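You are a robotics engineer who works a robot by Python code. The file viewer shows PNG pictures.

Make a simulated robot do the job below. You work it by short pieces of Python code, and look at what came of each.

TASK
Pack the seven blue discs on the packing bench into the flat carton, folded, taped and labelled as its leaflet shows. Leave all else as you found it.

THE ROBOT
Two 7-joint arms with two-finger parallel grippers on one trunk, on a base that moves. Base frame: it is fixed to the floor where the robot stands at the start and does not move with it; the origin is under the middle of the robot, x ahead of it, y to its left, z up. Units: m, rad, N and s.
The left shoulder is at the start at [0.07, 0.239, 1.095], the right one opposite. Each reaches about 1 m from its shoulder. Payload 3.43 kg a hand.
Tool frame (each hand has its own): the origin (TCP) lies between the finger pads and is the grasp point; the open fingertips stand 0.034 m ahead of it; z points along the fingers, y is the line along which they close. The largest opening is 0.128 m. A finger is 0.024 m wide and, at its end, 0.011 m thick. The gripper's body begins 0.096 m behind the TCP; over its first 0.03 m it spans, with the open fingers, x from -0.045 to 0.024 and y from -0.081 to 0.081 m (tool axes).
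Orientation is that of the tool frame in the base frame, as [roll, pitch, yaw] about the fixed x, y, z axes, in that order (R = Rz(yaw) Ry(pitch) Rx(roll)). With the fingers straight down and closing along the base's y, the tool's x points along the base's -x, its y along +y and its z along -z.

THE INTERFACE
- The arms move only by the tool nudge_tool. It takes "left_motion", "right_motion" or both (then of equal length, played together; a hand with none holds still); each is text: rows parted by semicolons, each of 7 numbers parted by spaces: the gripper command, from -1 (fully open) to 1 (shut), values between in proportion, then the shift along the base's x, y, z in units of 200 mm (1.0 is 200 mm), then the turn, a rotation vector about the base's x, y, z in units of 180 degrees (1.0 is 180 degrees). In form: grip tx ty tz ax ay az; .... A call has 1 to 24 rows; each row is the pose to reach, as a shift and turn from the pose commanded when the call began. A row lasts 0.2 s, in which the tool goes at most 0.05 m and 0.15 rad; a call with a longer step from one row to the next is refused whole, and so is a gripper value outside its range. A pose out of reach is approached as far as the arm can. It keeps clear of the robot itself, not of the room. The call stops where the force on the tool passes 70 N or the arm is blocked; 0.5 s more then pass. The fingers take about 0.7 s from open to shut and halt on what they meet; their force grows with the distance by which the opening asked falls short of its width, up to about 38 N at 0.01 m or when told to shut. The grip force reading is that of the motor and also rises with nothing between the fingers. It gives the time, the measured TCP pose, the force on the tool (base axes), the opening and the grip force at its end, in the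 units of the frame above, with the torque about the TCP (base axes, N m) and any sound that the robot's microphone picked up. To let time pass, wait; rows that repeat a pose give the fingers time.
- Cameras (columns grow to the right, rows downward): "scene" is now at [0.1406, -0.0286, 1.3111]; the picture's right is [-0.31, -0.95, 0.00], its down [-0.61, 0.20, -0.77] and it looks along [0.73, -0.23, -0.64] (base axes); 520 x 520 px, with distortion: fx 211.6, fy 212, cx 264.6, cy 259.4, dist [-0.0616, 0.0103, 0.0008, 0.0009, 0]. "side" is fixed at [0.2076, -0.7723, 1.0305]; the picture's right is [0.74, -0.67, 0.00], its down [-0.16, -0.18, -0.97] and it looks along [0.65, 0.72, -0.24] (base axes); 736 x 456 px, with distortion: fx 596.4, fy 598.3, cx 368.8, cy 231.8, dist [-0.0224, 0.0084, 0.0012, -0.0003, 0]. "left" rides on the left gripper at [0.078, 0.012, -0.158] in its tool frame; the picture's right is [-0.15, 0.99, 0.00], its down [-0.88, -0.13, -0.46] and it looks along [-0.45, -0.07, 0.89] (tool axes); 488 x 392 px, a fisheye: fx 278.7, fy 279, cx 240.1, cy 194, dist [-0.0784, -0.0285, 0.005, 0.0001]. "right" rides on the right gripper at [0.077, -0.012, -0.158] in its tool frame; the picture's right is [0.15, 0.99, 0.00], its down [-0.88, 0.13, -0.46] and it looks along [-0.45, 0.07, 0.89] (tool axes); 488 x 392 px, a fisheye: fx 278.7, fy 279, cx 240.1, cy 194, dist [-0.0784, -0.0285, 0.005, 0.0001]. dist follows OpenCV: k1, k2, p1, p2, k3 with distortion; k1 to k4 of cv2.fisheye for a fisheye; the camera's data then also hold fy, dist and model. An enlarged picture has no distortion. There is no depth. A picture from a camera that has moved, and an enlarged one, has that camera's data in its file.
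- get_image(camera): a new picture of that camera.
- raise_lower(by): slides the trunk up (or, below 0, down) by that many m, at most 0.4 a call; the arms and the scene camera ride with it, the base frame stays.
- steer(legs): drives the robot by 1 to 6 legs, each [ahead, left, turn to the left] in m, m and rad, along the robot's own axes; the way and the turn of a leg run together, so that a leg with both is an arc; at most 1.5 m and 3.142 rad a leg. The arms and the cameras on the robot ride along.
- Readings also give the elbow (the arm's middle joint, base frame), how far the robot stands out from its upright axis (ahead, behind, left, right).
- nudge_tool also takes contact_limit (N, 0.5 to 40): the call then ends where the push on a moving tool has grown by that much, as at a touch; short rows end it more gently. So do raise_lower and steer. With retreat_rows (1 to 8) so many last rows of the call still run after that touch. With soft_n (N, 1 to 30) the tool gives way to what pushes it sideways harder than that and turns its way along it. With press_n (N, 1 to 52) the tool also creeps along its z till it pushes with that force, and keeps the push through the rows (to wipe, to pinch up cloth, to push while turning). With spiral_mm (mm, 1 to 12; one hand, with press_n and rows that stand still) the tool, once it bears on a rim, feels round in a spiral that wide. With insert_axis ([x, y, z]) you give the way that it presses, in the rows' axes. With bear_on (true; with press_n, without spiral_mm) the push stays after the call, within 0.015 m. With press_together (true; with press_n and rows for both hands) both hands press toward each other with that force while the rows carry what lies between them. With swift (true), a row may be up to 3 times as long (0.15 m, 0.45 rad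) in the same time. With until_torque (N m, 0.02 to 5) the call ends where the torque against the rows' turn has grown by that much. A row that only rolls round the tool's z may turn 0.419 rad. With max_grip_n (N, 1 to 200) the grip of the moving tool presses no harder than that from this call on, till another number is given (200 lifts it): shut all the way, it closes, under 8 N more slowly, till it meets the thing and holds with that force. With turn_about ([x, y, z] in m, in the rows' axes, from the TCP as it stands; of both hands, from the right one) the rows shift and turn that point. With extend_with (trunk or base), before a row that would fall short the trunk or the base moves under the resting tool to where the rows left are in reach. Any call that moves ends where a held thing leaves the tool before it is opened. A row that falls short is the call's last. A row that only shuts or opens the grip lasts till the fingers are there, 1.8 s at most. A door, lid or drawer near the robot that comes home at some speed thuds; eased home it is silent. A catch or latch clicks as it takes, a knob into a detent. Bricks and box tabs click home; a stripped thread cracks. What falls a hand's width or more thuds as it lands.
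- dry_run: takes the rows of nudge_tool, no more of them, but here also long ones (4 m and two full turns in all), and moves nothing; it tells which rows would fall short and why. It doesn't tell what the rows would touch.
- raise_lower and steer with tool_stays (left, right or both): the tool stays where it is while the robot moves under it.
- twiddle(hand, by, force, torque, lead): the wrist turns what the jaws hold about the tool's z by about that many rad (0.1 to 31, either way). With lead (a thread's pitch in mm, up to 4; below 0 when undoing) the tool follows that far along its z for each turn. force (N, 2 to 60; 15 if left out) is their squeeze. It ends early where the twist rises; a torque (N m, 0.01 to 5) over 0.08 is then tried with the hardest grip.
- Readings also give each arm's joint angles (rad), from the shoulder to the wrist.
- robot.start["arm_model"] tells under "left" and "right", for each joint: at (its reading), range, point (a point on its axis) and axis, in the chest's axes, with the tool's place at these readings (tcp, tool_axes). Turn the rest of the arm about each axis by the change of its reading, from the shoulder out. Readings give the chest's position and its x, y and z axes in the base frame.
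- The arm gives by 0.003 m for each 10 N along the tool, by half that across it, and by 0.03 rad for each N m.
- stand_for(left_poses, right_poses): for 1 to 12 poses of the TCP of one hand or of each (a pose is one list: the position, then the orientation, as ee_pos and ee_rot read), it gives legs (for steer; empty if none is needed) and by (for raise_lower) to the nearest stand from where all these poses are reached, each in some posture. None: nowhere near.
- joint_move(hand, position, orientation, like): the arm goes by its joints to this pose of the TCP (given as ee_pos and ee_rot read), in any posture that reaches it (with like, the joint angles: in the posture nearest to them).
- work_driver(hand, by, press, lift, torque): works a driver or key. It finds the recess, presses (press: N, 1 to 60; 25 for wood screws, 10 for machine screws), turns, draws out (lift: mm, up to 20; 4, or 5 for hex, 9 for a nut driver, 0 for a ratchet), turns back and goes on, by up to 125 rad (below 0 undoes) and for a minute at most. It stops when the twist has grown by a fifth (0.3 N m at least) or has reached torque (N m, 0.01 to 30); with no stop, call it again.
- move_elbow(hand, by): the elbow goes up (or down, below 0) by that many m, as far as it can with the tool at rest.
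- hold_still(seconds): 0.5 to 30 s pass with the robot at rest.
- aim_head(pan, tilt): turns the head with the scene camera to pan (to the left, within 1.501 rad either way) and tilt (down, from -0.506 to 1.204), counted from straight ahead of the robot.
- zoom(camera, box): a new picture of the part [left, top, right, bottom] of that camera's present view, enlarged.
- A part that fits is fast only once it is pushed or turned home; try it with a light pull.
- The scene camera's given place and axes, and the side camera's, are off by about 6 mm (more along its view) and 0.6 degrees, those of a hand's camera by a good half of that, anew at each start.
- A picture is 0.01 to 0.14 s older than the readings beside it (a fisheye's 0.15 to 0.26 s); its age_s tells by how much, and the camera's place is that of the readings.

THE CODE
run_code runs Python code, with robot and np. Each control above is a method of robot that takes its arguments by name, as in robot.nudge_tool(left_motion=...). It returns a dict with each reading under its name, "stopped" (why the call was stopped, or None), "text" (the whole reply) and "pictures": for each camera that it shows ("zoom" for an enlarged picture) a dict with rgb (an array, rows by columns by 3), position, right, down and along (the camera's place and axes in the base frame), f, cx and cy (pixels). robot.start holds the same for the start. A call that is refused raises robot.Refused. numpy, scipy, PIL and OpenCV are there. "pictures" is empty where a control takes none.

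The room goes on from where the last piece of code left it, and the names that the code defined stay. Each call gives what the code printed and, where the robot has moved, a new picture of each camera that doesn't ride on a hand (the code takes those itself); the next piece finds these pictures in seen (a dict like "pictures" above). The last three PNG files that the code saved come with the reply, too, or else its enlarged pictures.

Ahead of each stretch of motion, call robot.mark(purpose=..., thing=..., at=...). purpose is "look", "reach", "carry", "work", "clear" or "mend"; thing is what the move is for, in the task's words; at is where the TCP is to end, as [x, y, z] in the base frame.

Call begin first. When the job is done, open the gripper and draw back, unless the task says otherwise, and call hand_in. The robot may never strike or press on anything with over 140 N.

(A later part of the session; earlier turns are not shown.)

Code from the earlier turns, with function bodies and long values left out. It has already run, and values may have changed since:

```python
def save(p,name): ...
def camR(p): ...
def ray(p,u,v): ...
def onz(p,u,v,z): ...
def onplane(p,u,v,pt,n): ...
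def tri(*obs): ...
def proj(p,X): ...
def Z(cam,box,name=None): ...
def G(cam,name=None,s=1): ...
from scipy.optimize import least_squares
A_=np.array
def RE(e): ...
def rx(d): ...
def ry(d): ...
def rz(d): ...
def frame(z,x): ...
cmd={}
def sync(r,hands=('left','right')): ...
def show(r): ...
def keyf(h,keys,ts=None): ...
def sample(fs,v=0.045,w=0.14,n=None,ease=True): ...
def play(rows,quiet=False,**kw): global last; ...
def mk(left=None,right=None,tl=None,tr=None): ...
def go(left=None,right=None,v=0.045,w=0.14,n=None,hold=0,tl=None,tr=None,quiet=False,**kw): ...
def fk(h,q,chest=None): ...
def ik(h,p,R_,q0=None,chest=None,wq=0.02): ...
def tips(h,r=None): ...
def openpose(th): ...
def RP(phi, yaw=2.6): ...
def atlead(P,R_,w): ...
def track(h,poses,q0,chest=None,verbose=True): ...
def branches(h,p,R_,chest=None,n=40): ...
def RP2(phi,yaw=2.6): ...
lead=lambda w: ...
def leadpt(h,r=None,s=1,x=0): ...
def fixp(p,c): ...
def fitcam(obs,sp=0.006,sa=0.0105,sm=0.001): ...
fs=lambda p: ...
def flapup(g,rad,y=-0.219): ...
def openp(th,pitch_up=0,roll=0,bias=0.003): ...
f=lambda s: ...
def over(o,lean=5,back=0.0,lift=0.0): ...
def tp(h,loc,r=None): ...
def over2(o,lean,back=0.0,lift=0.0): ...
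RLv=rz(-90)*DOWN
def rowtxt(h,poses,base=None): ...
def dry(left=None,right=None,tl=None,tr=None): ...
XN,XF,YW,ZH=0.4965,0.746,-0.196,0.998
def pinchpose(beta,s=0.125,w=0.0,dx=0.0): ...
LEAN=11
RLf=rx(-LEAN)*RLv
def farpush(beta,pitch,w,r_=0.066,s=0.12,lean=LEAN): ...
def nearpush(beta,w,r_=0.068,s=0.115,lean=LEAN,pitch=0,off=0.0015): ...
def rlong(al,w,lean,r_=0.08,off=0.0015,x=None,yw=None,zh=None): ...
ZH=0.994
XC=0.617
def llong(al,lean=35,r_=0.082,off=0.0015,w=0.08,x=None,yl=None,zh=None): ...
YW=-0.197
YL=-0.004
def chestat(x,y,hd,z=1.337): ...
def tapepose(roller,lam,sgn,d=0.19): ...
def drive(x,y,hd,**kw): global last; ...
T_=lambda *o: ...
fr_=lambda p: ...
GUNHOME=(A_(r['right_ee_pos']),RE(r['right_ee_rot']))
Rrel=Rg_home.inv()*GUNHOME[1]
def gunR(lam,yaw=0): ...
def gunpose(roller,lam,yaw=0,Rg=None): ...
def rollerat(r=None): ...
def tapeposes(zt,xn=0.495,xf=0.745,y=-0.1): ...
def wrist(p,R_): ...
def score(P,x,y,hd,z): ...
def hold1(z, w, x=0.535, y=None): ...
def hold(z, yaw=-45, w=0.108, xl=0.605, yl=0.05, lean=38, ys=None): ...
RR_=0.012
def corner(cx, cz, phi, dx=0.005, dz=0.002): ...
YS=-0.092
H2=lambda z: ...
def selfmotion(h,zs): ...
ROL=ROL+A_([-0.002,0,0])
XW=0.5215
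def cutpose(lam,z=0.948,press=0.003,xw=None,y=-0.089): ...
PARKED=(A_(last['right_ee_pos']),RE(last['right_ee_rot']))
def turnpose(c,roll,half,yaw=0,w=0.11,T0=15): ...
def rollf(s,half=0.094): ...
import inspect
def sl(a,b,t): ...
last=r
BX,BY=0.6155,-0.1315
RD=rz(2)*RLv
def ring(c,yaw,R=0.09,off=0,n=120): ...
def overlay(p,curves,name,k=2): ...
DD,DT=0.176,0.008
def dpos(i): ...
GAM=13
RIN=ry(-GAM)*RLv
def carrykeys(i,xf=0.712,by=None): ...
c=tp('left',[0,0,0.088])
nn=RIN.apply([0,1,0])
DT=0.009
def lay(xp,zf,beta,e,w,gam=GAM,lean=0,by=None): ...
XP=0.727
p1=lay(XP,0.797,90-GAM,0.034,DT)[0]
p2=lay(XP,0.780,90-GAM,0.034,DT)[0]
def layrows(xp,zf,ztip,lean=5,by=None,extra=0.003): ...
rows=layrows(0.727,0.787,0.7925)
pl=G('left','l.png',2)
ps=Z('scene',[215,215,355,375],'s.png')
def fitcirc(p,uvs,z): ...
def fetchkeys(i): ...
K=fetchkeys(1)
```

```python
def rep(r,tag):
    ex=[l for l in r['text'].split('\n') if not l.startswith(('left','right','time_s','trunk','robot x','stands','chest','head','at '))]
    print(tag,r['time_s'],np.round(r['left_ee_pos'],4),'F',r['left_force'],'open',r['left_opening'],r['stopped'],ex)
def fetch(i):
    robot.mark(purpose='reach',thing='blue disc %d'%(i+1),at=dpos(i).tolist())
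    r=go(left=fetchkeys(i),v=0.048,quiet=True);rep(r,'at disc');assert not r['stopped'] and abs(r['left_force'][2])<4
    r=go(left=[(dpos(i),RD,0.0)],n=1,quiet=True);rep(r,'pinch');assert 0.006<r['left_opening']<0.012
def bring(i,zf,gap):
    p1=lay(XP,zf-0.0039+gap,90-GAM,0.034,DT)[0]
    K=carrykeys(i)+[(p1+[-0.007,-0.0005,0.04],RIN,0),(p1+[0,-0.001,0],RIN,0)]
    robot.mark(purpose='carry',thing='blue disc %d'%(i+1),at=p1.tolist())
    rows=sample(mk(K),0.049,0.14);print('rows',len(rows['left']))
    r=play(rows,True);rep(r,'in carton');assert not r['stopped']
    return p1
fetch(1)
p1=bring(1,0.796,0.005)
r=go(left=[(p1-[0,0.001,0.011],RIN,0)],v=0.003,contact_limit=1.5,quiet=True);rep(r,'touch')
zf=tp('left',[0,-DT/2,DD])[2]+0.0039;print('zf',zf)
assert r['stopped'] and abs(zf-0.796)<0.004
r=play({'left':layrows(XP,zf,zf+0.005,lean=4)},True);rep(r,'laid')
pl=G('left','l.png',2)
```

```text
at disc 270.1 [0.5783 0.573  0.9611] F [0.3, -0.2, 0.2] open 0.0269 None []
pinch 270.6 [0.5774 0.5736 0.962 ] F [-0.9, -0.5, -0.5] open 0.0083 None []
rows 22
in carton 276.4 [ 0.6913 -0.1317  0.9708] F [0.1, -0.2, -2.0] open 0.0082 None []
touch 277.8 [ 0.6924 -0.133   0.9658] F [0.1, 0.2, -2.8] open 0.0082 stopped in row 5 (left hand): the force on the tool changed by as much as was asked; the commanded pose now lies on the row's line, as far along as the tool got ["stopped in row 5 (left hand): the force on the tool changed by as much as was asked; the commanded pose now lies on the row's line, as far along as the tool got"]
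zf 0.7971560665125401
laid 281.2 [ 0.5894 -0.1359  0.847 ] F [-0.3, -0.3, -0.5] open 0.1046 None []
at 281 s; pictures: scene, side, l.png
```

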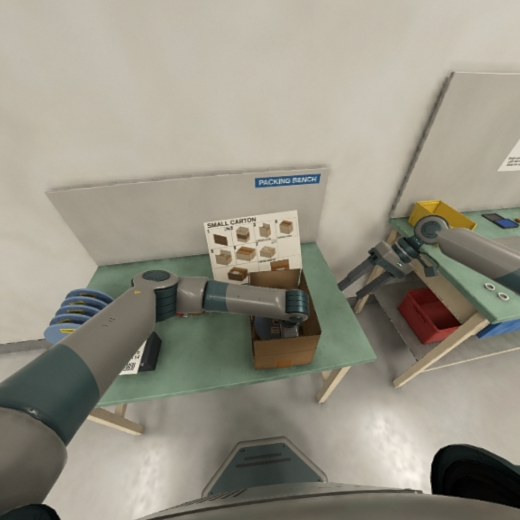

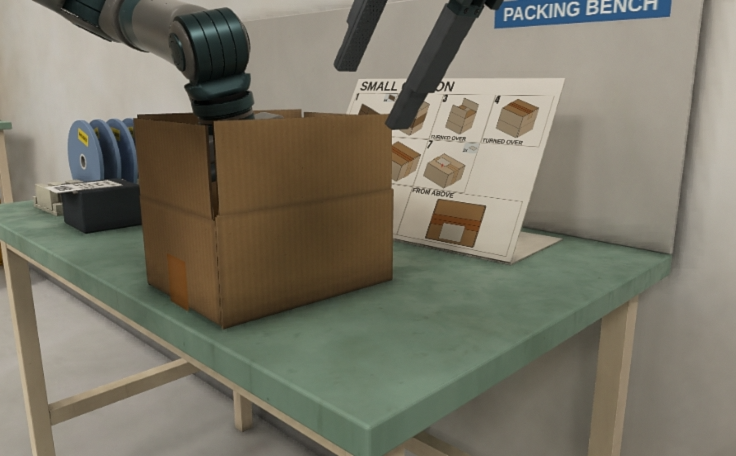

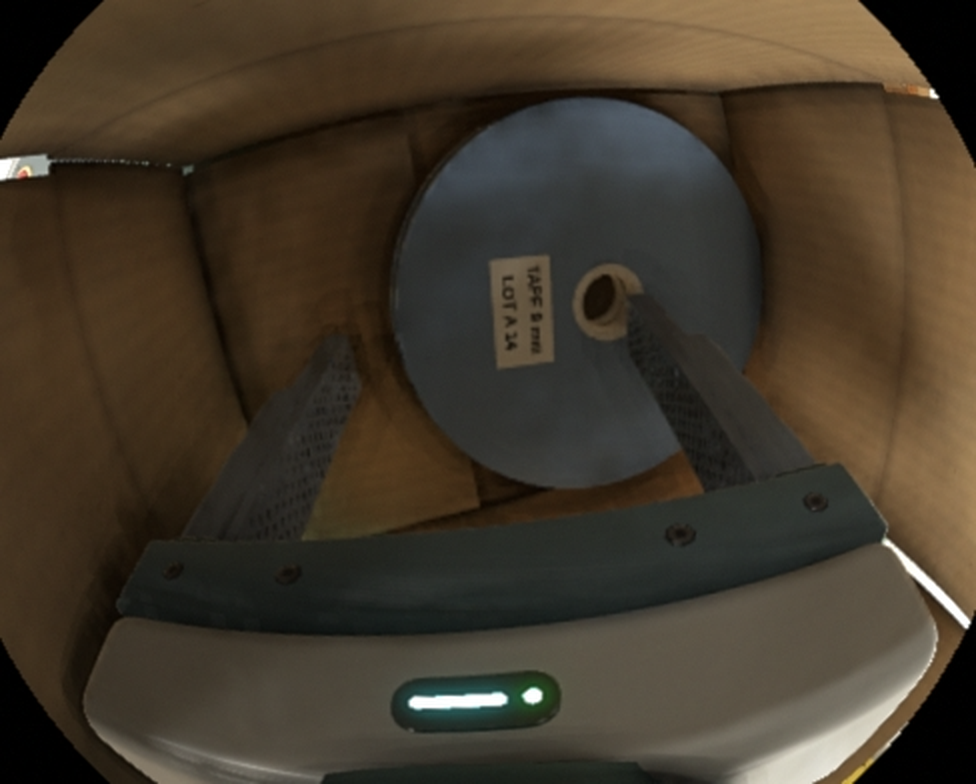

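```python
def pack(i,zf):
    fetch(i);dz=last['left_ee_pos'][2]-0.9593
    bring(i,zf+dz,0.0005)
    assert last['left_force'][2]<12
    r=play({'left':layrows(XP,zf,zf+0.0055,lean=3,extra=0.001)},True);rep(r,'laid');assert not r['stopped']
    return G('left','l%d.png'%i,1.5)
for i in (2,3,4):
    pl=pack(i,0.787+0.008*i)
```

```text
at disc 286.1 [0.6119 0.5783 0.9617] F [-0.3, 0.0, -0.5] open 0.0264 None []
pinch 287.3 [0.6122 0.5783 0.9606] F [1.5, 0.5, -0.5] open 0.0082 None []
rows 22
in carton 293.0 [ 0.69  -0.134  0.974] F [-0.8, -1.5, 1.1] open 0.0082 None []
laid 296.3 [ 0.5914 -0.135   0.8518] F [0.4, 0.4, 0.9] open 0.1053 None []
at disc 302.0 [0.6466 0.5785 0.9617] F [-0.5, -0.5, -0.7] open 0.0265 None []
pinch 302.6 [0.6473 0.5782 0.9602] F [2.9, 1.4, -0.3] open 0.0084 None []
rows 22
in carton 307.6 [ 0.6897 -0.1376  0.9843] F [-0.4, 0.1, 0.1] open 0.0081 None []
laid 311.7 [ 0.5925 -0.1343  0.8603] F [0.3, -0.3, 0.6] open 0.1049 None []
at disc 317.2 [0.6832 0.5798 0.9605] F [0.4, 0.1, -0.1] open 0.0262 None []
pinch 317.8 [0.6835 0.5795 0.9604] F [0.5, 0.1, 0.7] open 0.0087 None []
rows 22
in carton 322.8 [ 0.6915 -0.1372  0.9908] F [-0.4, 0.5, 1.4] open 0.0087 None []
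laid 326.8 [ 0.5904 -0.1356  0.8703] F [-0.1, -0.4, 0.2] open 0.1054 None []
at 327 s; pictures: scene, side, l2.png, l3.png, l4.png
```

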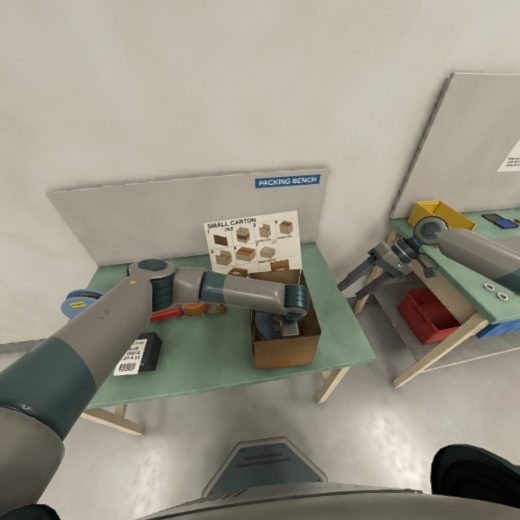

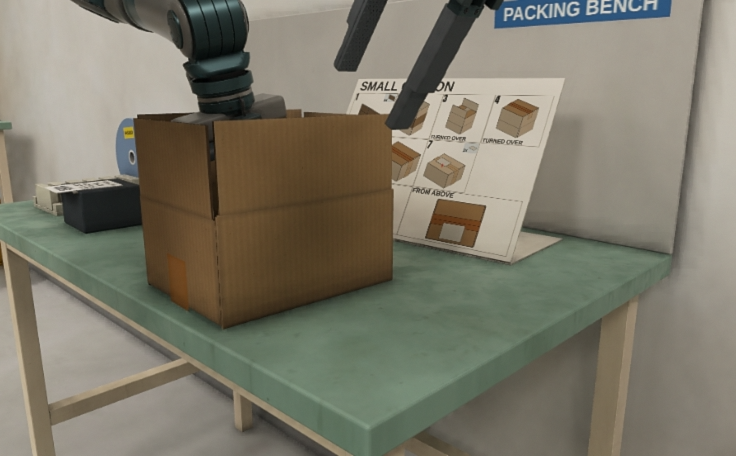

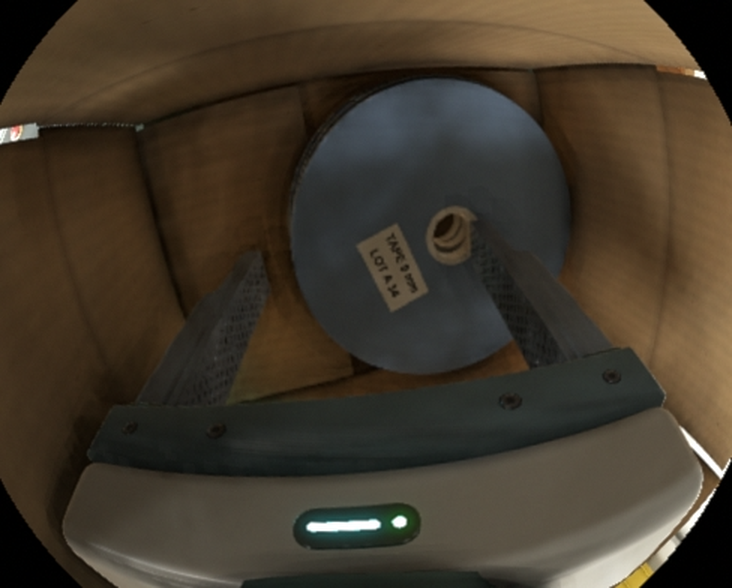

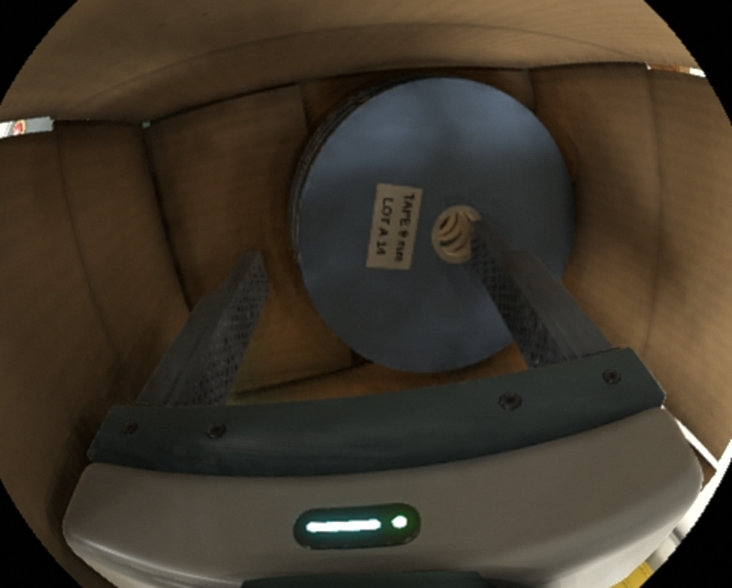

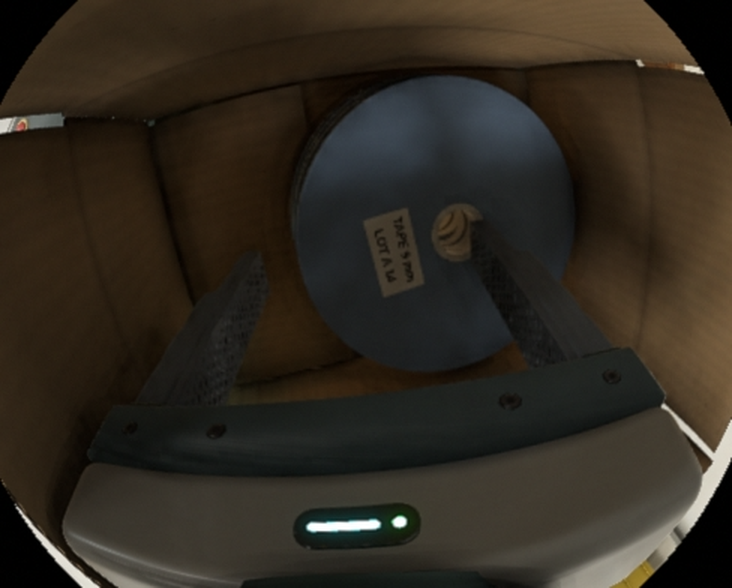

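```python
def dpos(i): return A_([0.542+0.0358*i,0.574+0.0014*i,0.9605])
def bring(i,zf,gap):
    p1=lay(XP,zf-0.0039+gap,90-GAM,0.034,DT)[0]
    K=carrykeys(i,by=BY+0.001)+[(p1+[-0.007,0.001,0.04],RIN,0),(p1+[0,0.001,0],RIN,0)]
    robot.mark(purpose='carry',thing='blue disc %d'%(i+1),at=p1.tolist())
    rows=sample(mk(K),0.045,0.14);print('rows',len(rows['left']))
    r=play(rows,True);rep(r,'in carton');assert not r['stopped']
    return p1
for i in (5,6):
    assert dry(left=fetchkeys(i))
    pl=pack(i,0.787+0.0082*i)
ps=Z('scene',[20,260,180,400],'s.png')
```

```text
22 rows: every row is in reach
at disc 331.7 [0.7192 0.5809 0.9593] F [0.2, -0.2, 0.2] open 0.0256 None []
pinch 332.9 [0.7216 0.5806 0.9586] F [-0.7, 0.6, -0.4] open 0.0085 None []
rows 23
in carton 338.0 [ 0.6927 -0.1333  0.9996] F [-0.1, 0.2, 3.9] open 0.0085 None []
laid 342.0 [ 0.5908 -0.136   0.8783] F [-0.7, 0.0, -0.1] open 0.1049 None []
22 rows: every row is in reach
at disc 347.5 [0.7592 0.5829 0.958 ] F [-0.2, -1.4, 0.5] open 0.0264 None []
pinch 348.3 [0.7587 0.5821 0.9601] F [-3.0, 0.0, 0.6] open 0.0087 None []
rows 23
in carton 353.4 [ 0.6901 -0.1354  1.0092] F [-1.4, 0.2, 2.8] open 0.0086 None []
laid 357.5 [ 0.5921 -0.1354  0.8862] F [0.5, 0.6, -0.4] open 0.1052 None []
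at 358 s; pictures: scene, side, l5.png, l6.png, s.png
```

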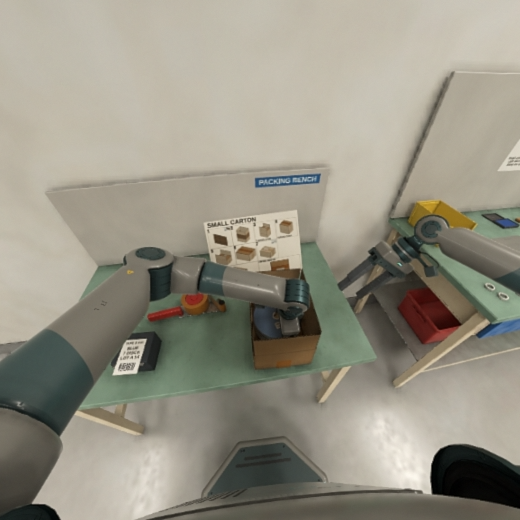

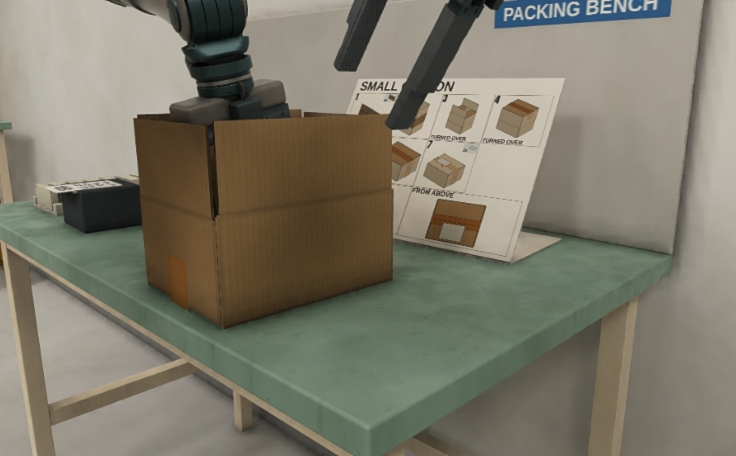

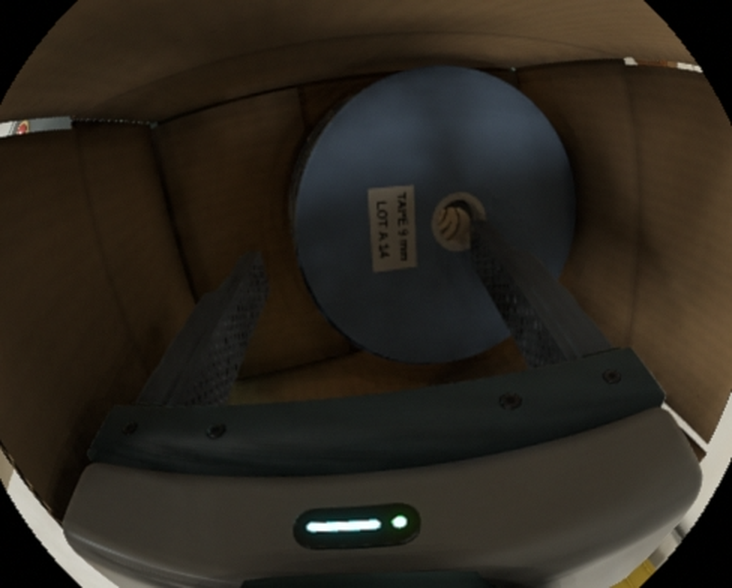

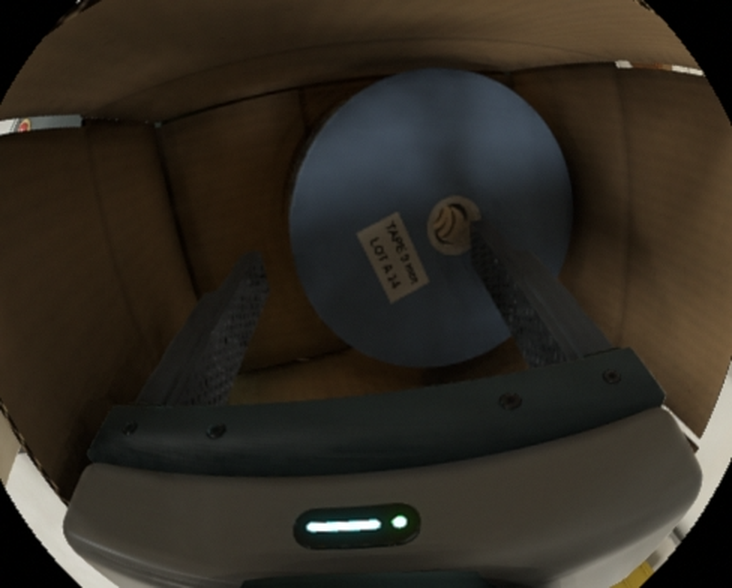

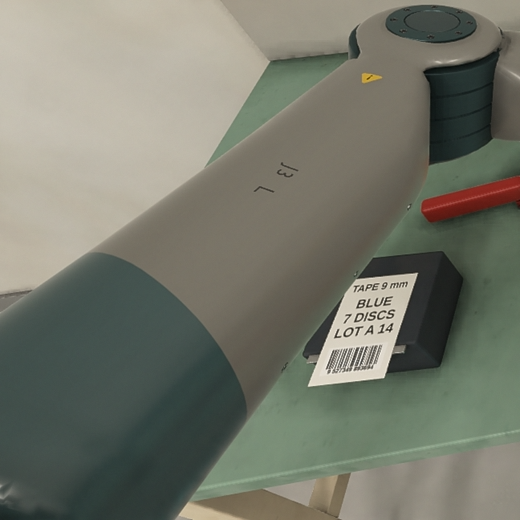

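```python
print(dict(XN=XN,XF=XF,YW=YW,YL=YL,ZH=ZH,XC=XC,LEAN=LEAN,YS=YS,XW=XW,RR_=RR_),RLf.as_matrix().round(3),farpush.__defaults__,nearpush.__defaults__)
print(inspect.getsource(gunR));print(ROL,Rrel.as_matrix().round(3),PARKED,GUNHOME)
print(cmd)
pz=fs(Z('side',[120,90,410,340],'sd.png'));pr=fr_(G('right','r.png',2))
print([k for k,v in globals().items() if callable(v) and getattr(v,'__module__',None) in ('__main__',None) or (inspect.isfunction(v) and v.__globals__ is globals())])
```

```text
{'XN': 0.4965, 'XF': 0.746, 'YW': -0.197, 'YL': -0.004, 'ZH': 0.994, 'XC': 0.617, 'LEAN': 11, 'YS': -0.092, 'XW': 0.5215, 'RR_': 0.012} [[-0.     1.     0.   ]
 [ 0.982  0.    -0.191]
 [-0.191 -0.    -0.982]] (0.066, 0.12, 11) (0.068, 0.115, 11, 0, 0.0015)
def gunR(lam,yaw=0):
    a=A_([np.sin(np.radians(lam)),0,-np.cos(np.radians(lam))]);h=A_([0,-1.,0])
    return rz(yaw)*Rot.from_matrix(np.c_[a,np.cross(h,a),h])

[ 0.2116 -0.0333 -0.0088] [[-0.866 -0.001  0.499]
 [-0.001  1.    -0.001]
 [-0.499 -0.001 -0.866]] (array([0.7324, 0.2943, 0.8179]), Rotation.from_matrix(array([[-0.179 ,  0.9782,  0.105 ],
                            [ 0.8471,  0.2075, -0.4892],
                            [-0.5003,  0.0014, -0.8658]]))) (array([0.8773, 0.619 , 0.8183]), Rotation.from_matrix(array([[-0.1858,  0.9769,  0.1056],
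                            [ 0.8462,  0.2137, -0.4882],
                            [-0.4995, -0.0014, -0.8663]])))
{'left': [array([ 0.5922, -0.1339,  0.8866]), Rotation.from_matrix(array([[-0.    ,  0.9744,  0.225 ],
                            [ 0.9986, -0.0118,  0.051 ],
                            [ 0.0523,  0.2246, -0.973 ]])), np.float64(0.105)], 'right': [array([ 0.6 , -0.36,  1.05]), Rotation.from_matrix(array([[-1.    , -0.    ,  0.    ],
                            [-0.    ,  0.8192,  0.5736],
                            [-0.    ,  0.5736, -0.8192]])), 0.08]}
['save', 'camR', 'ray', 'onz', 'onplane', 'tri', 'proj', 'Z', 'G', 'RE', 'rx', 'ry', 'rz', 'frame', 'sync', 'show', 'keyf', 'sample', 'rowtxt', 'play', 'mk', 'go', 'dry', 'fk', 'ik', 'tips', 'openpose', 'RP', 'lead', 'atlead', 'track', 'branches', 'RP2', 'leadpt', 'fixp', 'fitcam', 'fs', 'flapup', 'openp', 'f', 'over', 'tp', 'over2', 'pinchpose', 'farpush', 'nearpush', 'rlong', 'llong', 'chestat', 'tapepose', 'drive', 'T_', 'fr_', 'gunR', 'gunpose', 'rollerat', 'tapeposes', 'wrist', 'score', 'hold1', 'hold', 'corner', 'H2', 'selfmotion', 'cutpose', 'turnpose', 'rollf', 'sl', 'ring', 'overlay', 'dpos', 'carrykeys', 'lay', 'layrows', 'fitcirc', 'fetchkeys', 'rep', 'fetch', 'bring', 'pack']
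at 358 s; pictures: sd.png, r.png
```

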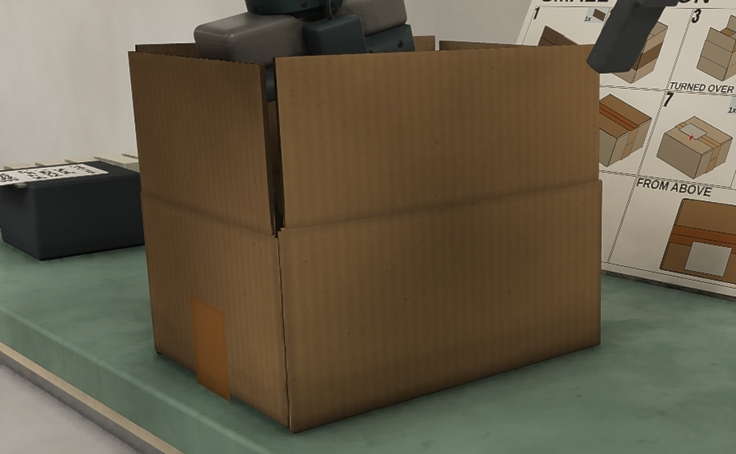

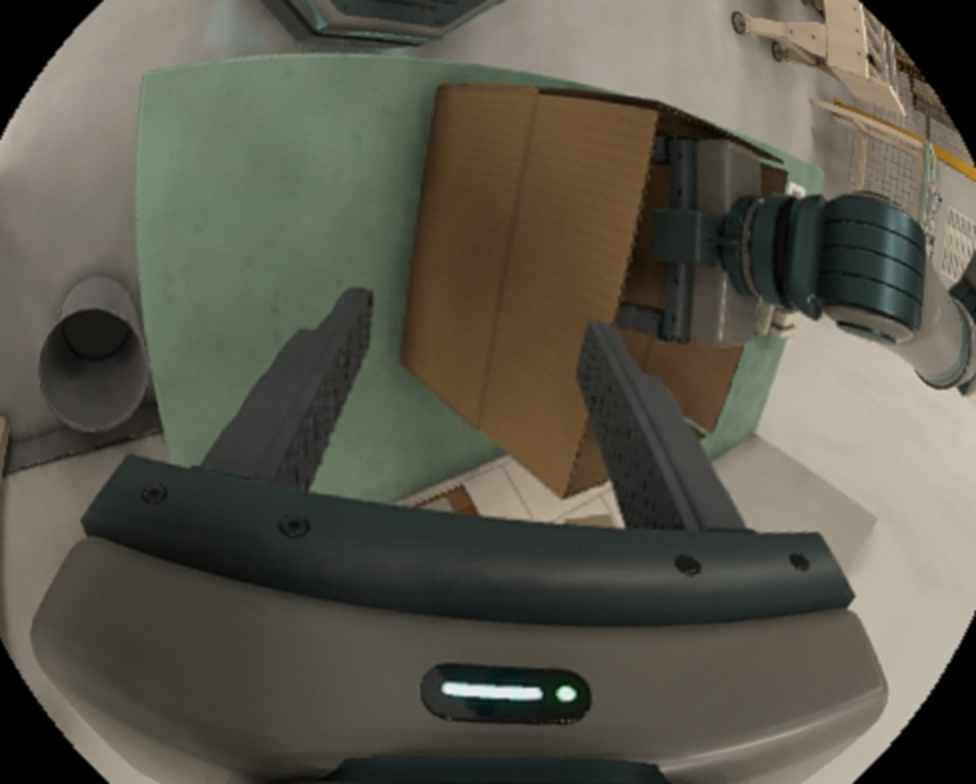

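```python
print('hinge',onplane(pz,283,230,[0,-0.229,0],[0,1,0]),onplane(pz,600,181,[0,-0.229,0],[0,1,0]),'bottom',onplane(pz,292,432,[0,-0.229,0],[0,1,0]),onplane(pz,600,345,[0,-0.229,0],[0,1,0]),'top',onplane(pz,276,58,[0,-0.229,0],[0,1,0]))
XN,XF,YW,YL,ZH,XC=0.4908,0.7403,-0.228,-0.035,0.8995,0.6155
p,R_,w=cmd['left']
f0=farpush(0,0,0.07,s=0.11,lean=6)
K=[(p+[0.008,0,0.04],R_,0.1),([0.635,-0.128,1.0],ry(-6)*RLv,0.08),([0.675,-0.12,1.045],rx(-3)*RLv,0.07),(f0[0]+[0.012,0,0.045],f0[1],0.07),(f0[0]+[0.008,0,0.012],f0[1],0.07),(f0[0]+[0.002,0,0],f0[1],0.07)]
rows=sample(mk(K),0.035)['left']+[farpush(b,0,0.07,s=0.11,lean=6) for b in (6,14,24)]
for p,R_,w in rows: print(np.round(p,3),'far tip',np.round(p+R_.apply([0,w/2,0.034]),3))
robot.mark(purpose='work',thing='far short top flap',at=rows[-1][0].tolist())
r=play({'left':rows})
```

```text
hinge [ 0.494  -0.229   0.9017] [ 0.7419 -0.229   0.9029] bottom [ 0.4928 -0.229   0.7811] [ 0.7446 -0.229   0.7803] top [ 0.4953 -0.229   0.9965]
[ 0.595 -0.134  0.904] far tip [ 0.653 -0.133  0.882]
[ 0.603 -0.134  0.937] far tip [ 0.658 -0.133  0.914]
[ 0.617 -0.131  0.969] far tip [ 0.666 -0.131  0.942]
[ 0.634 -0.128  0.999] far tip [ 0.678 -0.128  0.969]
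[ 0.652 -0.124  1.028] far tip [ 0.692 -0.125  0.996]
[ 0.68  -0.119  1.045] far tip [ 0.715 -0.121  1.011]
[ 0.714 -0.115  1.045] far tip [ 0.749 -0.118  1.011]
[ 0.716 -0.114  1.015] far tip [ 0.751 -0.118  0.981]
[ 0.709 -0.114  0.999] far tip [ 0.744 -0.118  0.966]
[ 0.7   -0.114  0.999] far tip [ 0.735 -0.118  0.965]
[ 0.691 -0.114  0.998] far tip [ 0.726 -0.118  0.964]
[ 0.68  -0.114  0.994] far tip [ 0.715 -0.118  0.96 ]
t 360.6 stopped: None
  left p [ 0.6828 -0.1162  0.9946] rot [3.126 0.101 1.567] F [ 5.4 -0.9  2.7] T [-0.02 -0.22 -0.08] open 0.0707 gf 2.5 
     q [ 1.391  0.134 -1.597  1.489  1.4   -1.401 -0.213] elb [0.5714 0.2317 1.2599]
  right p [ 0.6016 -0.3601  1.0519] rot [ 2.524  0.001 -3.142] F [0.6 0.5 0. ] T [ 0.01  0.05 -0.01] open 0.0798 gf 0.1 
     q [ 0.885  1.199 -0.944  1.894  1.857 -1.272  0.546] elb [ 0.3004 -0.6624  1.2367]
  >> left joints allow a turn about the tool's z of: [2.793, -3.316]
at 361 s; pictures: scene, side
```

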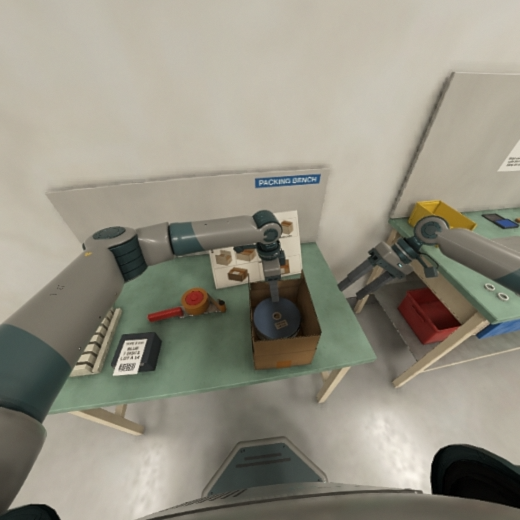

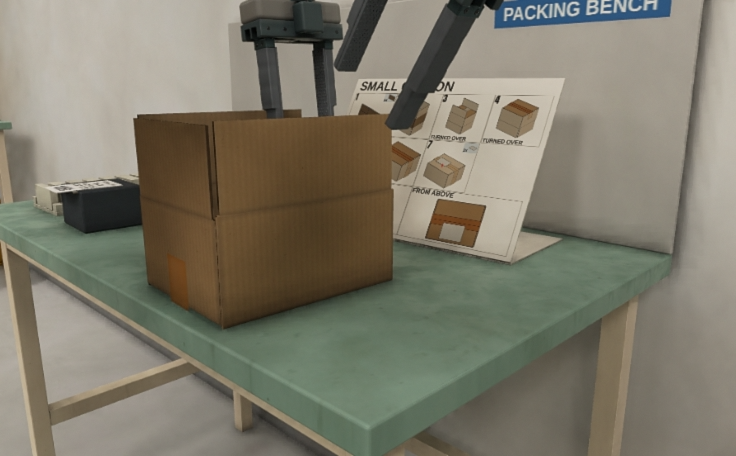

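```python
def push(side,beta,w,r_=0.068,s=0.12,lean=11,pitch=0,off=0.0015):
    sg=1 if side=='far' else -1
    R_=ry(-pitch)*rx(-lean)*RLv;b=np.radians(beta)
    H=A_([XF if sg>0 else XN,YW+s,ZH]);u=A_([-sg*np.sin(b),0,np.cos(b)]);nrm=A_([sg*np.cos(b),0,np.sin(b)])
    p=H+u*r_-R_.apply([0,sg*w/2,0.034])
    cs=p+R_.apply([[x,sg*(w/2+t),0.034] for x in(-0.012,0.012) for t in(0,0.011)])
    return p+nrm*(off-((cs-H)@nrm).min()),R_,w
def both(z,w=0.12,s=0.125,lean=11):
    R_=rx(-lean)*RLv
    return A_([XC,YW+s,z+0.012*np.sin(np.radians(lean))])-R_.apply([0,0,0.034]),R_,w
A1=[push('far',b,0.07,r_=0.066,s=0.11,lean=6) for b in (38,54,70,86,101,112,116)]
e=A1[-1];n0=push('near',0,0.1,r_=0.07,pitch=15)
robot.mark(purpose='work',thing='far short top flap',at=e[0].tolist())
r=play({'left':A1},True);rep(r,'far folded')
K=[(e[0]+[0.004,0,0.05],e[1],0.07),(e[0]+[-0.015,0,0.10],ry(-3)*e[1],0.075),([0.575,-0.104,1.062],ry(-10)*rx(-10)*RLv,0.09),(n0[0]+[-0.01,0,0.045],n0[1],0.1),(n0[0]+[-0.008,0,0.012],n0[1],0.1),(n0[0]+[-0.002,0,0],n0[1],0.1)]
rows=sample(mk(K),0.04)['left']
rows+=[push('near',b,w,r_=rr,pitch=pt) for b,w,rr,pt in[(8,0.11,0.07,17),(20,0.12,0.07,19),(35,0.125,0.07,21),(50,0.125,0.071,22),(65,0.125,0.073,22),(80,0.125,0.075,22),(92,0.125,0.076,20),(97,0.125,0.074,13),(97,0.123,0.070,6)]]
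rows+=[both(ZH-0.003)]
for p,R_,w in rows: print(np.round(p,3),'near tip',np.round(p+R_.apply([0,-w/2,0.034]),3),'far tip',np.round(p+R_.apply([0,w/2,0.034]),3))
print(len(rows),robot.dry_run(left_motion=rowtxt('left',rows))['text'])
```

```text
far folded 362.5 [ 0.6428 -0.1153  0.9133] F [2.9, -1.1, 5.3] open 0.0705 None []
[ 0.646 -0.114  0.929] near tip [ 0.611 -0.118  0.895] far tip [ 0.681 -0.118  0.895]
[ 0.647 -0.114  0.964] near tip [ 0.612 -0.118  0.93 ] far tip [ 0.682 -0.118  0.931]
[ 0.635 -0.114  0.998] near tip [ 0.6   -0.118  0.963] far tip [ 0.673 -0.118  0.966]
[ 0.617 -0.113  1.029] near tip [ 0.58  -0.117  0.992] far tip [ 0.659 -0.117  0.998]
[ 0.593 -0.107  1.055] near tip [ 0.556 -0.112  1.016] far tip [ 0.64  -0.112  1.027]
[ 0.56  -0.103  1.062] near tip [ 0.521 -0.109  1.02 ] far tip [ 0.611 -0.109  1.038]
[ 0.524 -0.102  1.061] near tip [ 0.484 -0.108  1.016] far tip [ 0.579 -0.108  1.04 ]
[ 0.52  -0.102  1.031] near tip [ 0.48  -0.108  0.986] far tip [ 0.577 -0.108  1.012]
[ 0.526 -0.102  1.015] near tip [ 0.487 -0.108  0.97 ] far tip [ 0.583 -0.108  0.995]
[ 0.541 -0.102  1.017] near tip [ 0.498 -0.108  0.969] far tip [ 0.603 -0.108  1.001]
[ 0.558 -0.102  1.017] near tip [ 0.512 -0.108  0.966] far tip [ 0.625 -0.108  1.005]
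[ 0.575 -0.102  1.012] near tip [ 0.528 -0.108  0.959] far tip [ 0.645 -0.108  1.004]
[ 0.588 -0.102  1.002] near tip [ 0.543 -0.108  0.948] far tip [ 0.659 -0.108  0.995]
[ 0.601 -0.102  0.988] near tip [ 0.555 -0.108  0.934] far tip [ 0.671 -0.108  0.981]
[ 0.609 -0.102  0.973] near tip [ 0.564 -0.108  0.918] far tip [ 0.68  -0.108  0.965]
[ 0.614 -0.102  0.957] near tip [ 0.567 -0.108  0.905] far tip [ 0.684 -0.108  0.947]
[ 0.619 -0.102  0.944] near tip [ 0.565 -0.108  0.898] far tip [ 0.687 -0.108  0.926]
[ 0.619 -0.102  0.937] near tip [ 0.561 -0.108  0.897] far tip [ 0.683 -0.108  0.91 ]
[ 0.616 -0.097  0.932] near tip [ 0.556 -0.103  0.899] far tip [ 0.676 -0.103  0.899]
19 every row is in reach
at 363 s; pictures: scene, side
```

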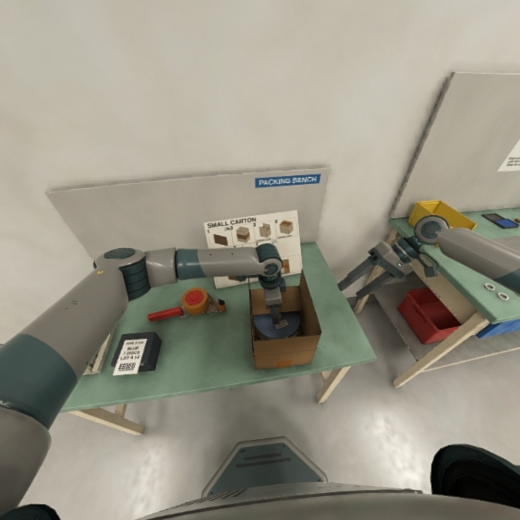

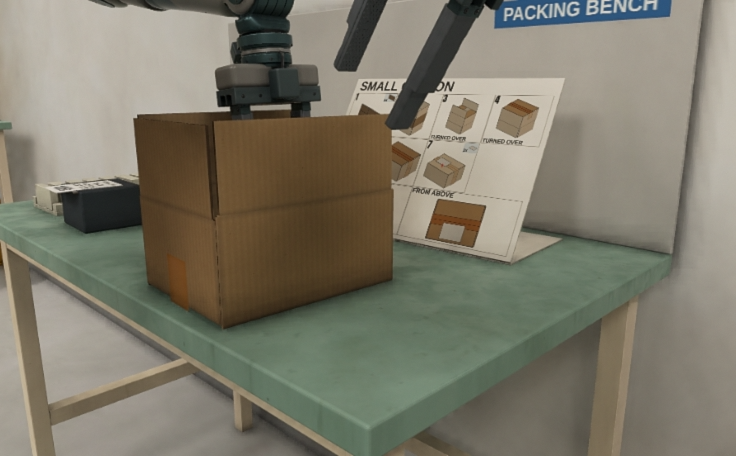

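```python
rows[6]=(rows[6][0]+[-0.005,0,0],)+rows[6][1:];rows[7]=(rows[7][0]+[-0.005,0,0],)+rows[7][1:];rows[8]=(rows[8][0]+[-0.004,0,0],)+rows[8][1:]
robot.mark(purpose='work',thing='near short top flap',at=rows[-1][0].tolist())
r=play({'left':rows+[rows[-1]]})
pl=G('left','l.png',1.5);pr=fr_(G('right','r.png',1.5))
```

```text
t 367.1 stopped: None
  left p [ 0.6175 -0.0998  0.935 ] rot [3.13  0.191 1.566] F [ 3.  -2.4  6.2] T [-0.09 -0.01  0.01] open 0.1198 gf 0.0 
     q [ 1.314  0.241 -1.695  1.716  1.295 -1.236 -0.063] elb [0.5596 0.2756 1.2256]
  right p [ 0.6013 -0.3602  1.052 ] rot [ 2.524  0.001 -3.142] F [-0.6  0.1 -0.1] T [-0.02  0.   -0.01] open 0.0798 gf 0.1 
     q [ 0.883  1.199 -0.944  1.892  1.857 -1.272  0.545] elb [ 0.3025 -0.663   1.2371]
  >> left joints allow a turn about the tool's z of: [2.967, -3.491]
at 367 s; pictures: scene, side, l.png, r.png
```

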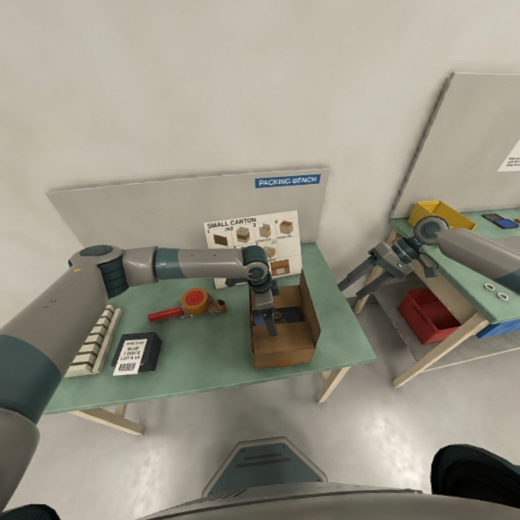

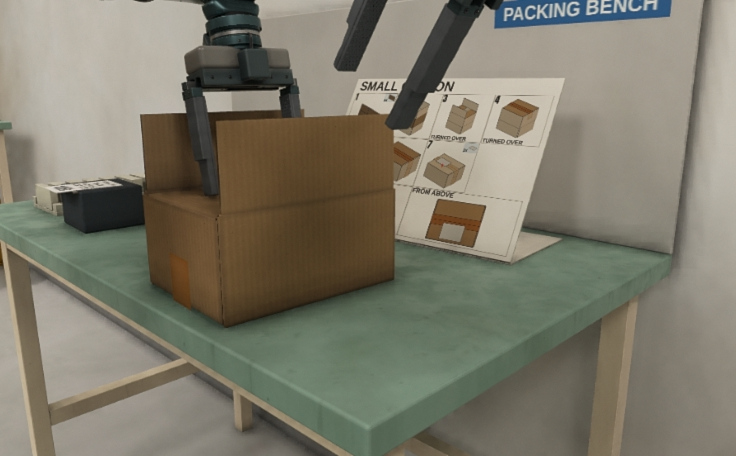

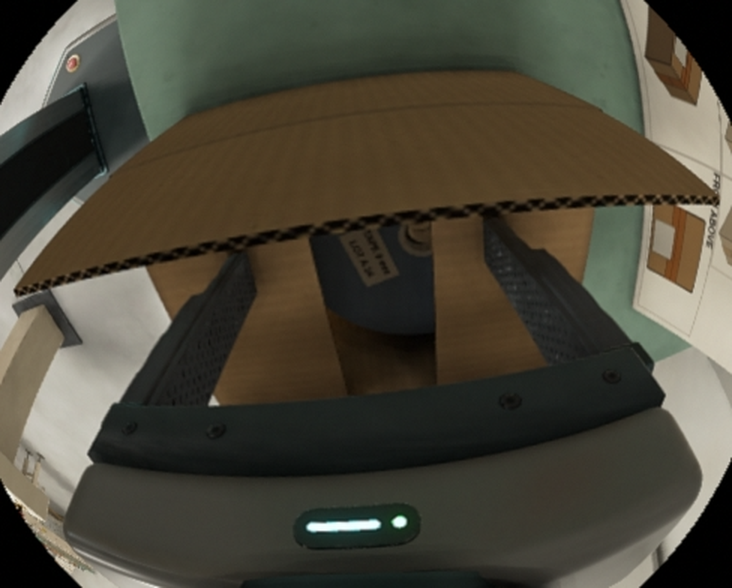

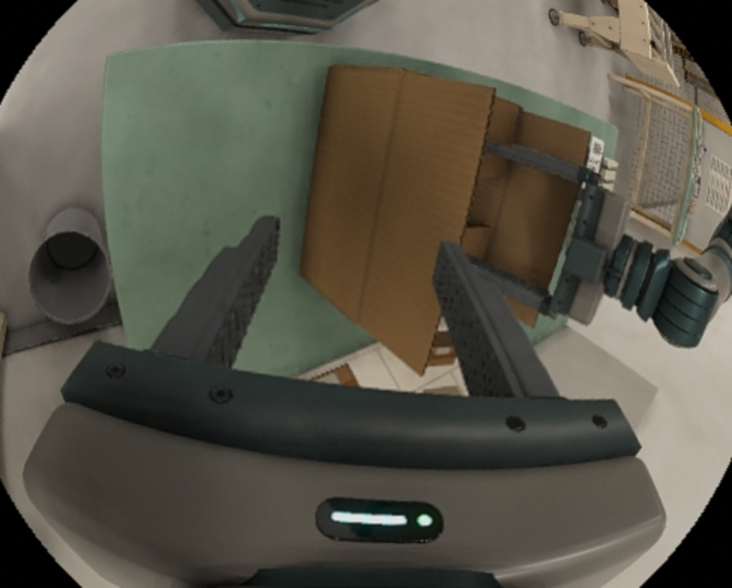

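```python
XC=0.619;ZL=0.9025
a0=rlong(0,0.06,35,zh=ZL)
K=[(a0[0]+[0,-0.045,0.008],a0[1],0.065),(a0[0]+[0,-0.004,0],a0[1],0.06)]
rows=sample(mk(None,K),0.04)['right']+[rlong(al,w,35,zh=ZL) for al,w in[(7,0.055),(18,0.045),(31,0.035),(45,0.025),(58,0.012),(70,0.0),(80,0.0),(87,0.0),(91,0.0)]]
print(robot.dry_run(right_motion=rowtxt('right',rows))['text'])
robot.mark(purpose='work',thing='right long top flap',at=rows[-1][0].tolist())
r=play({'right':rows+[rows[-1]]})
pl=G('left','l.png',1.5);pr=fr_(G('right','r.png',1.5))
```

```text
every row is in reach
t 370.5 stopped: None
  left p [ 0.6177 -0.0997  0.9357] rot [3.137 0.193 1.568] F [ 2.7 -2.   5.7] T [-0.02 -0.01  0.04] open 0.1198 gf 0.0 
     q [ 1.314  0.239 -1.693  1.714  1.299 -1.236 -0.065] elb [0.5613 0.2751 1.228 ]
  right p [ 0.618  -0.166   0.9403] rot [2.517 0.    3.141] F [0.5 3.8 4.2] T [0.2  0.   0.01] open 0.0 gf 27.3 
     q [ 0.833  0.805 -1.105  1.885  1.461 -1.117  0.864] elb [ 0.3971 -0.5592  1.1326]
  >> right joints allow a turn about the tool's z of: [2.094, -3.84]
at 370 s; pictures: scene, side, l.png, r.png
```

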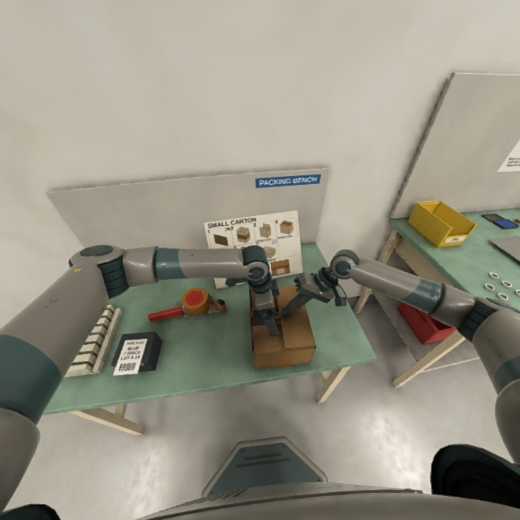

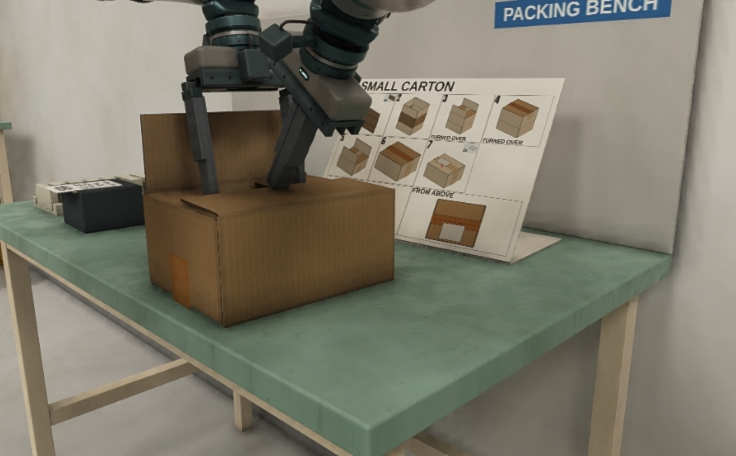

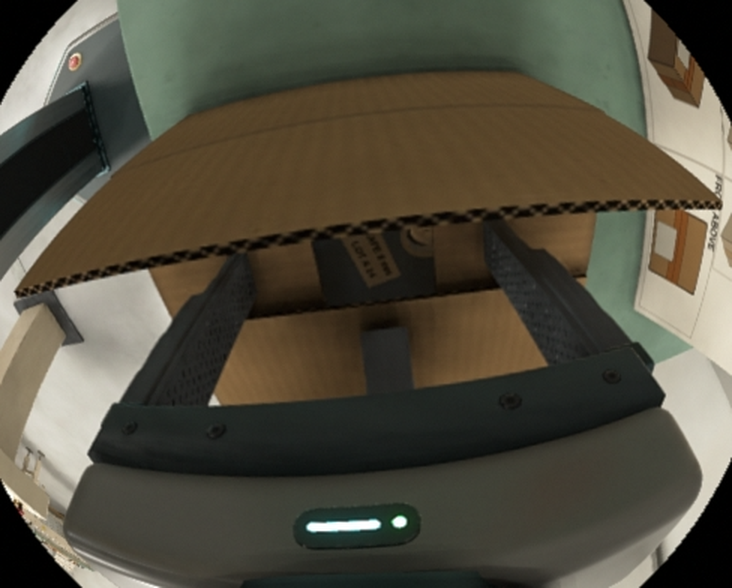

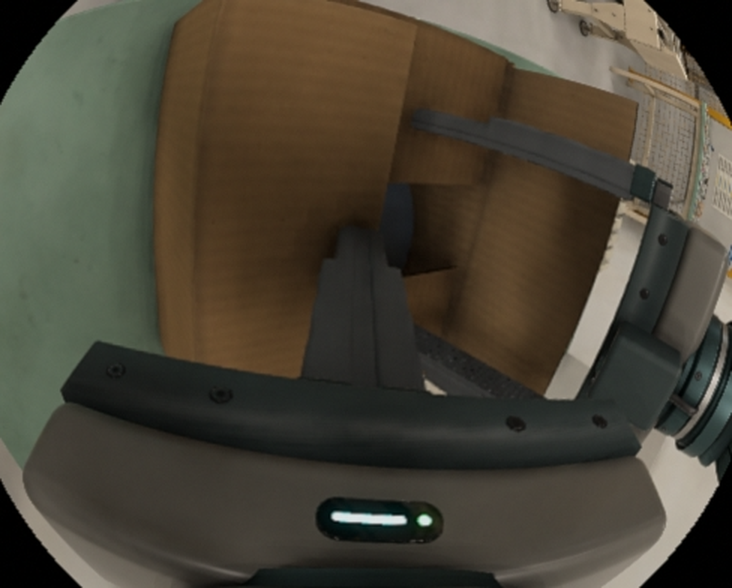

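```python
p,R_,w=cmd['left'];b0=llong(0,zh=ZL)
K=[(p+[0,0.004,0.05],R_,0.11),(p+[0,0.02,0.105],rx(-20)*RLv,0.095),(b0[0]+[0,0.008,0.036],rx(-32)*RLv,0.08),(b0[0]+[0,0.012,0.012],b0[1],0.08),(b0[0]+[0,0.004,0],b0[1],0.08)]
rl=sample(mk(K),0.035)['left']+[llong(al,zh=ZL) for al in(7,18,31,45,58,70,80,87,92)]
rl+=[rl[-1]]
q,Rq,_=cmd['right'];rr=[(q+[0,-0.001,-0.004*min(1,(i+1)/2)],Rq,0.0) for i in range(len(rl))]
for p,R_,w in rl: print(np.round(p,3),np.round(p+R_.apply([0.012,0,0.034]),3),np.round(p+R_.apply([-0.012,0,0.034]),3))
t=robot.dry_run(left_motion=rowtxt('left',rl),right_motion=rowtxt('right',rr))['text'];print(t)
if 'every row' in t:
    robot.mark(purpose='work',thing='left long top flap',at=rl[-1][0].tolist())
    r=play({'left':rl,'right':rr})
    pl=G('left','l.png',1.5);pr=fr_(G('right','r.png',1.5));pz=fs(Z('side',[120,90,410,340],'sd.png'))
```

```text
[ 0.616 -0.096  0.949] [ 0.616 -0.091  0.913] [ 0.616 -0.114  0.918]
[ 0.616 -0.093  0.982] [ 0.616 -0.087  0.946] [ 0.616 -0.111  0.951]
[ 0.616 -0.087  1.014] [ 0.616 -0.084  0.978] [ 0.616 -0.108  0.985]
[ 0.616 -0.071  1.038] [ 0.616 -0.072  1.002] [ 0.616 -0.094  1.011]
[ 0.617 -0.038  1.041] [ 0.617 -0.042  1.005] [ 0.617 -0.063  1.015]
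[ 0.619 -0.005  1.042] [ 0.619 -0.011  1.006] [ 0.619 -0.032  1.018]
[0.619 0.007 1.019] [ 0.619 -0.003  0.985] [ 0.619 -0.022  0.998]
[ 0.619 -0.001  1.006] [ 0.619 -0.011  0.971] [ 0.619 -0.03   0.985]
[ 0.619 -0.015  1.006] [ 0.619 -0.025  0.971] [ 0.619 -0.044  0.985]
[ 0.619 -0.03   1.002] [ 0.619 -0.04   0.968] [ 0.619 -0.06   0.982]
[ 0.619 -0.047  0.995] [ 0.619 -0.057  0.96 ] [ 0.619 -0.077  0.974]
[ 0.619 -0.063  0.983] [ 0.619 -0.073  0.948] [ 0.619 -0.093  0.962]
[ 0.619 -0.075  0.969] [ 0.619 -0.084  0.935] [ 0.619 -0.104  0.948]
[ 0.619 -0.08   0.959] [ 0.619 -0.09   0.924] [ 0.619 -0.11   0.938]
[ 0.619 -0.083  0.949] [ 0.619 -0.093  0.914] [ 0.619 -0.113  0.928]
[ 0.619 -0.084  0.941] [ 0.619 -0.094  0.907] [ 0.619 -0.114  0.92 ]
[ 0.619 -0.085  0.936] [ 0.619 -0.094  0.901] [ 0.619 -0.114  0.915]
[ 0.619 -0.085  0.936] [ 0.619 -0.094  0.901] [ 0.619 -0.114  0.915]
every row is in reach
t 374.2 stopped: None
  left p [ 0.618  -0.0851  0.9399] rot [-3.141  0.604  1.571] F [-1.   5.2  5.6] T [ 0.1   0.09 -0.06] open 0.0799 gf 0.0 
     q [ 1.155  0.468 -1.559  1.81   1.319 -0.901 -0.274] elb [0.5144 0.3701 1.1757]
  right p [ 0.619  -0.1664  0.9362] rot [ 2.519  0.006 -3.141] F [2.8 1.8 6.1] T [ 0.12 -0.06 -0.01] open 0.0 gf 26.9 
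     q [ 0.829  0.806 -1.107  1.883  1.456 -1.114  0.862] elb [ 0.3942 -0.5622  1.1318]
  >> left joints allow a turn about the tool's z of: [2.793, -3.84]
  >> right joints allow a turn about the tool's z of: [2.094, -3.84]
at 374 s; pictures: scene, side, l.png, r.png, sd.png
```

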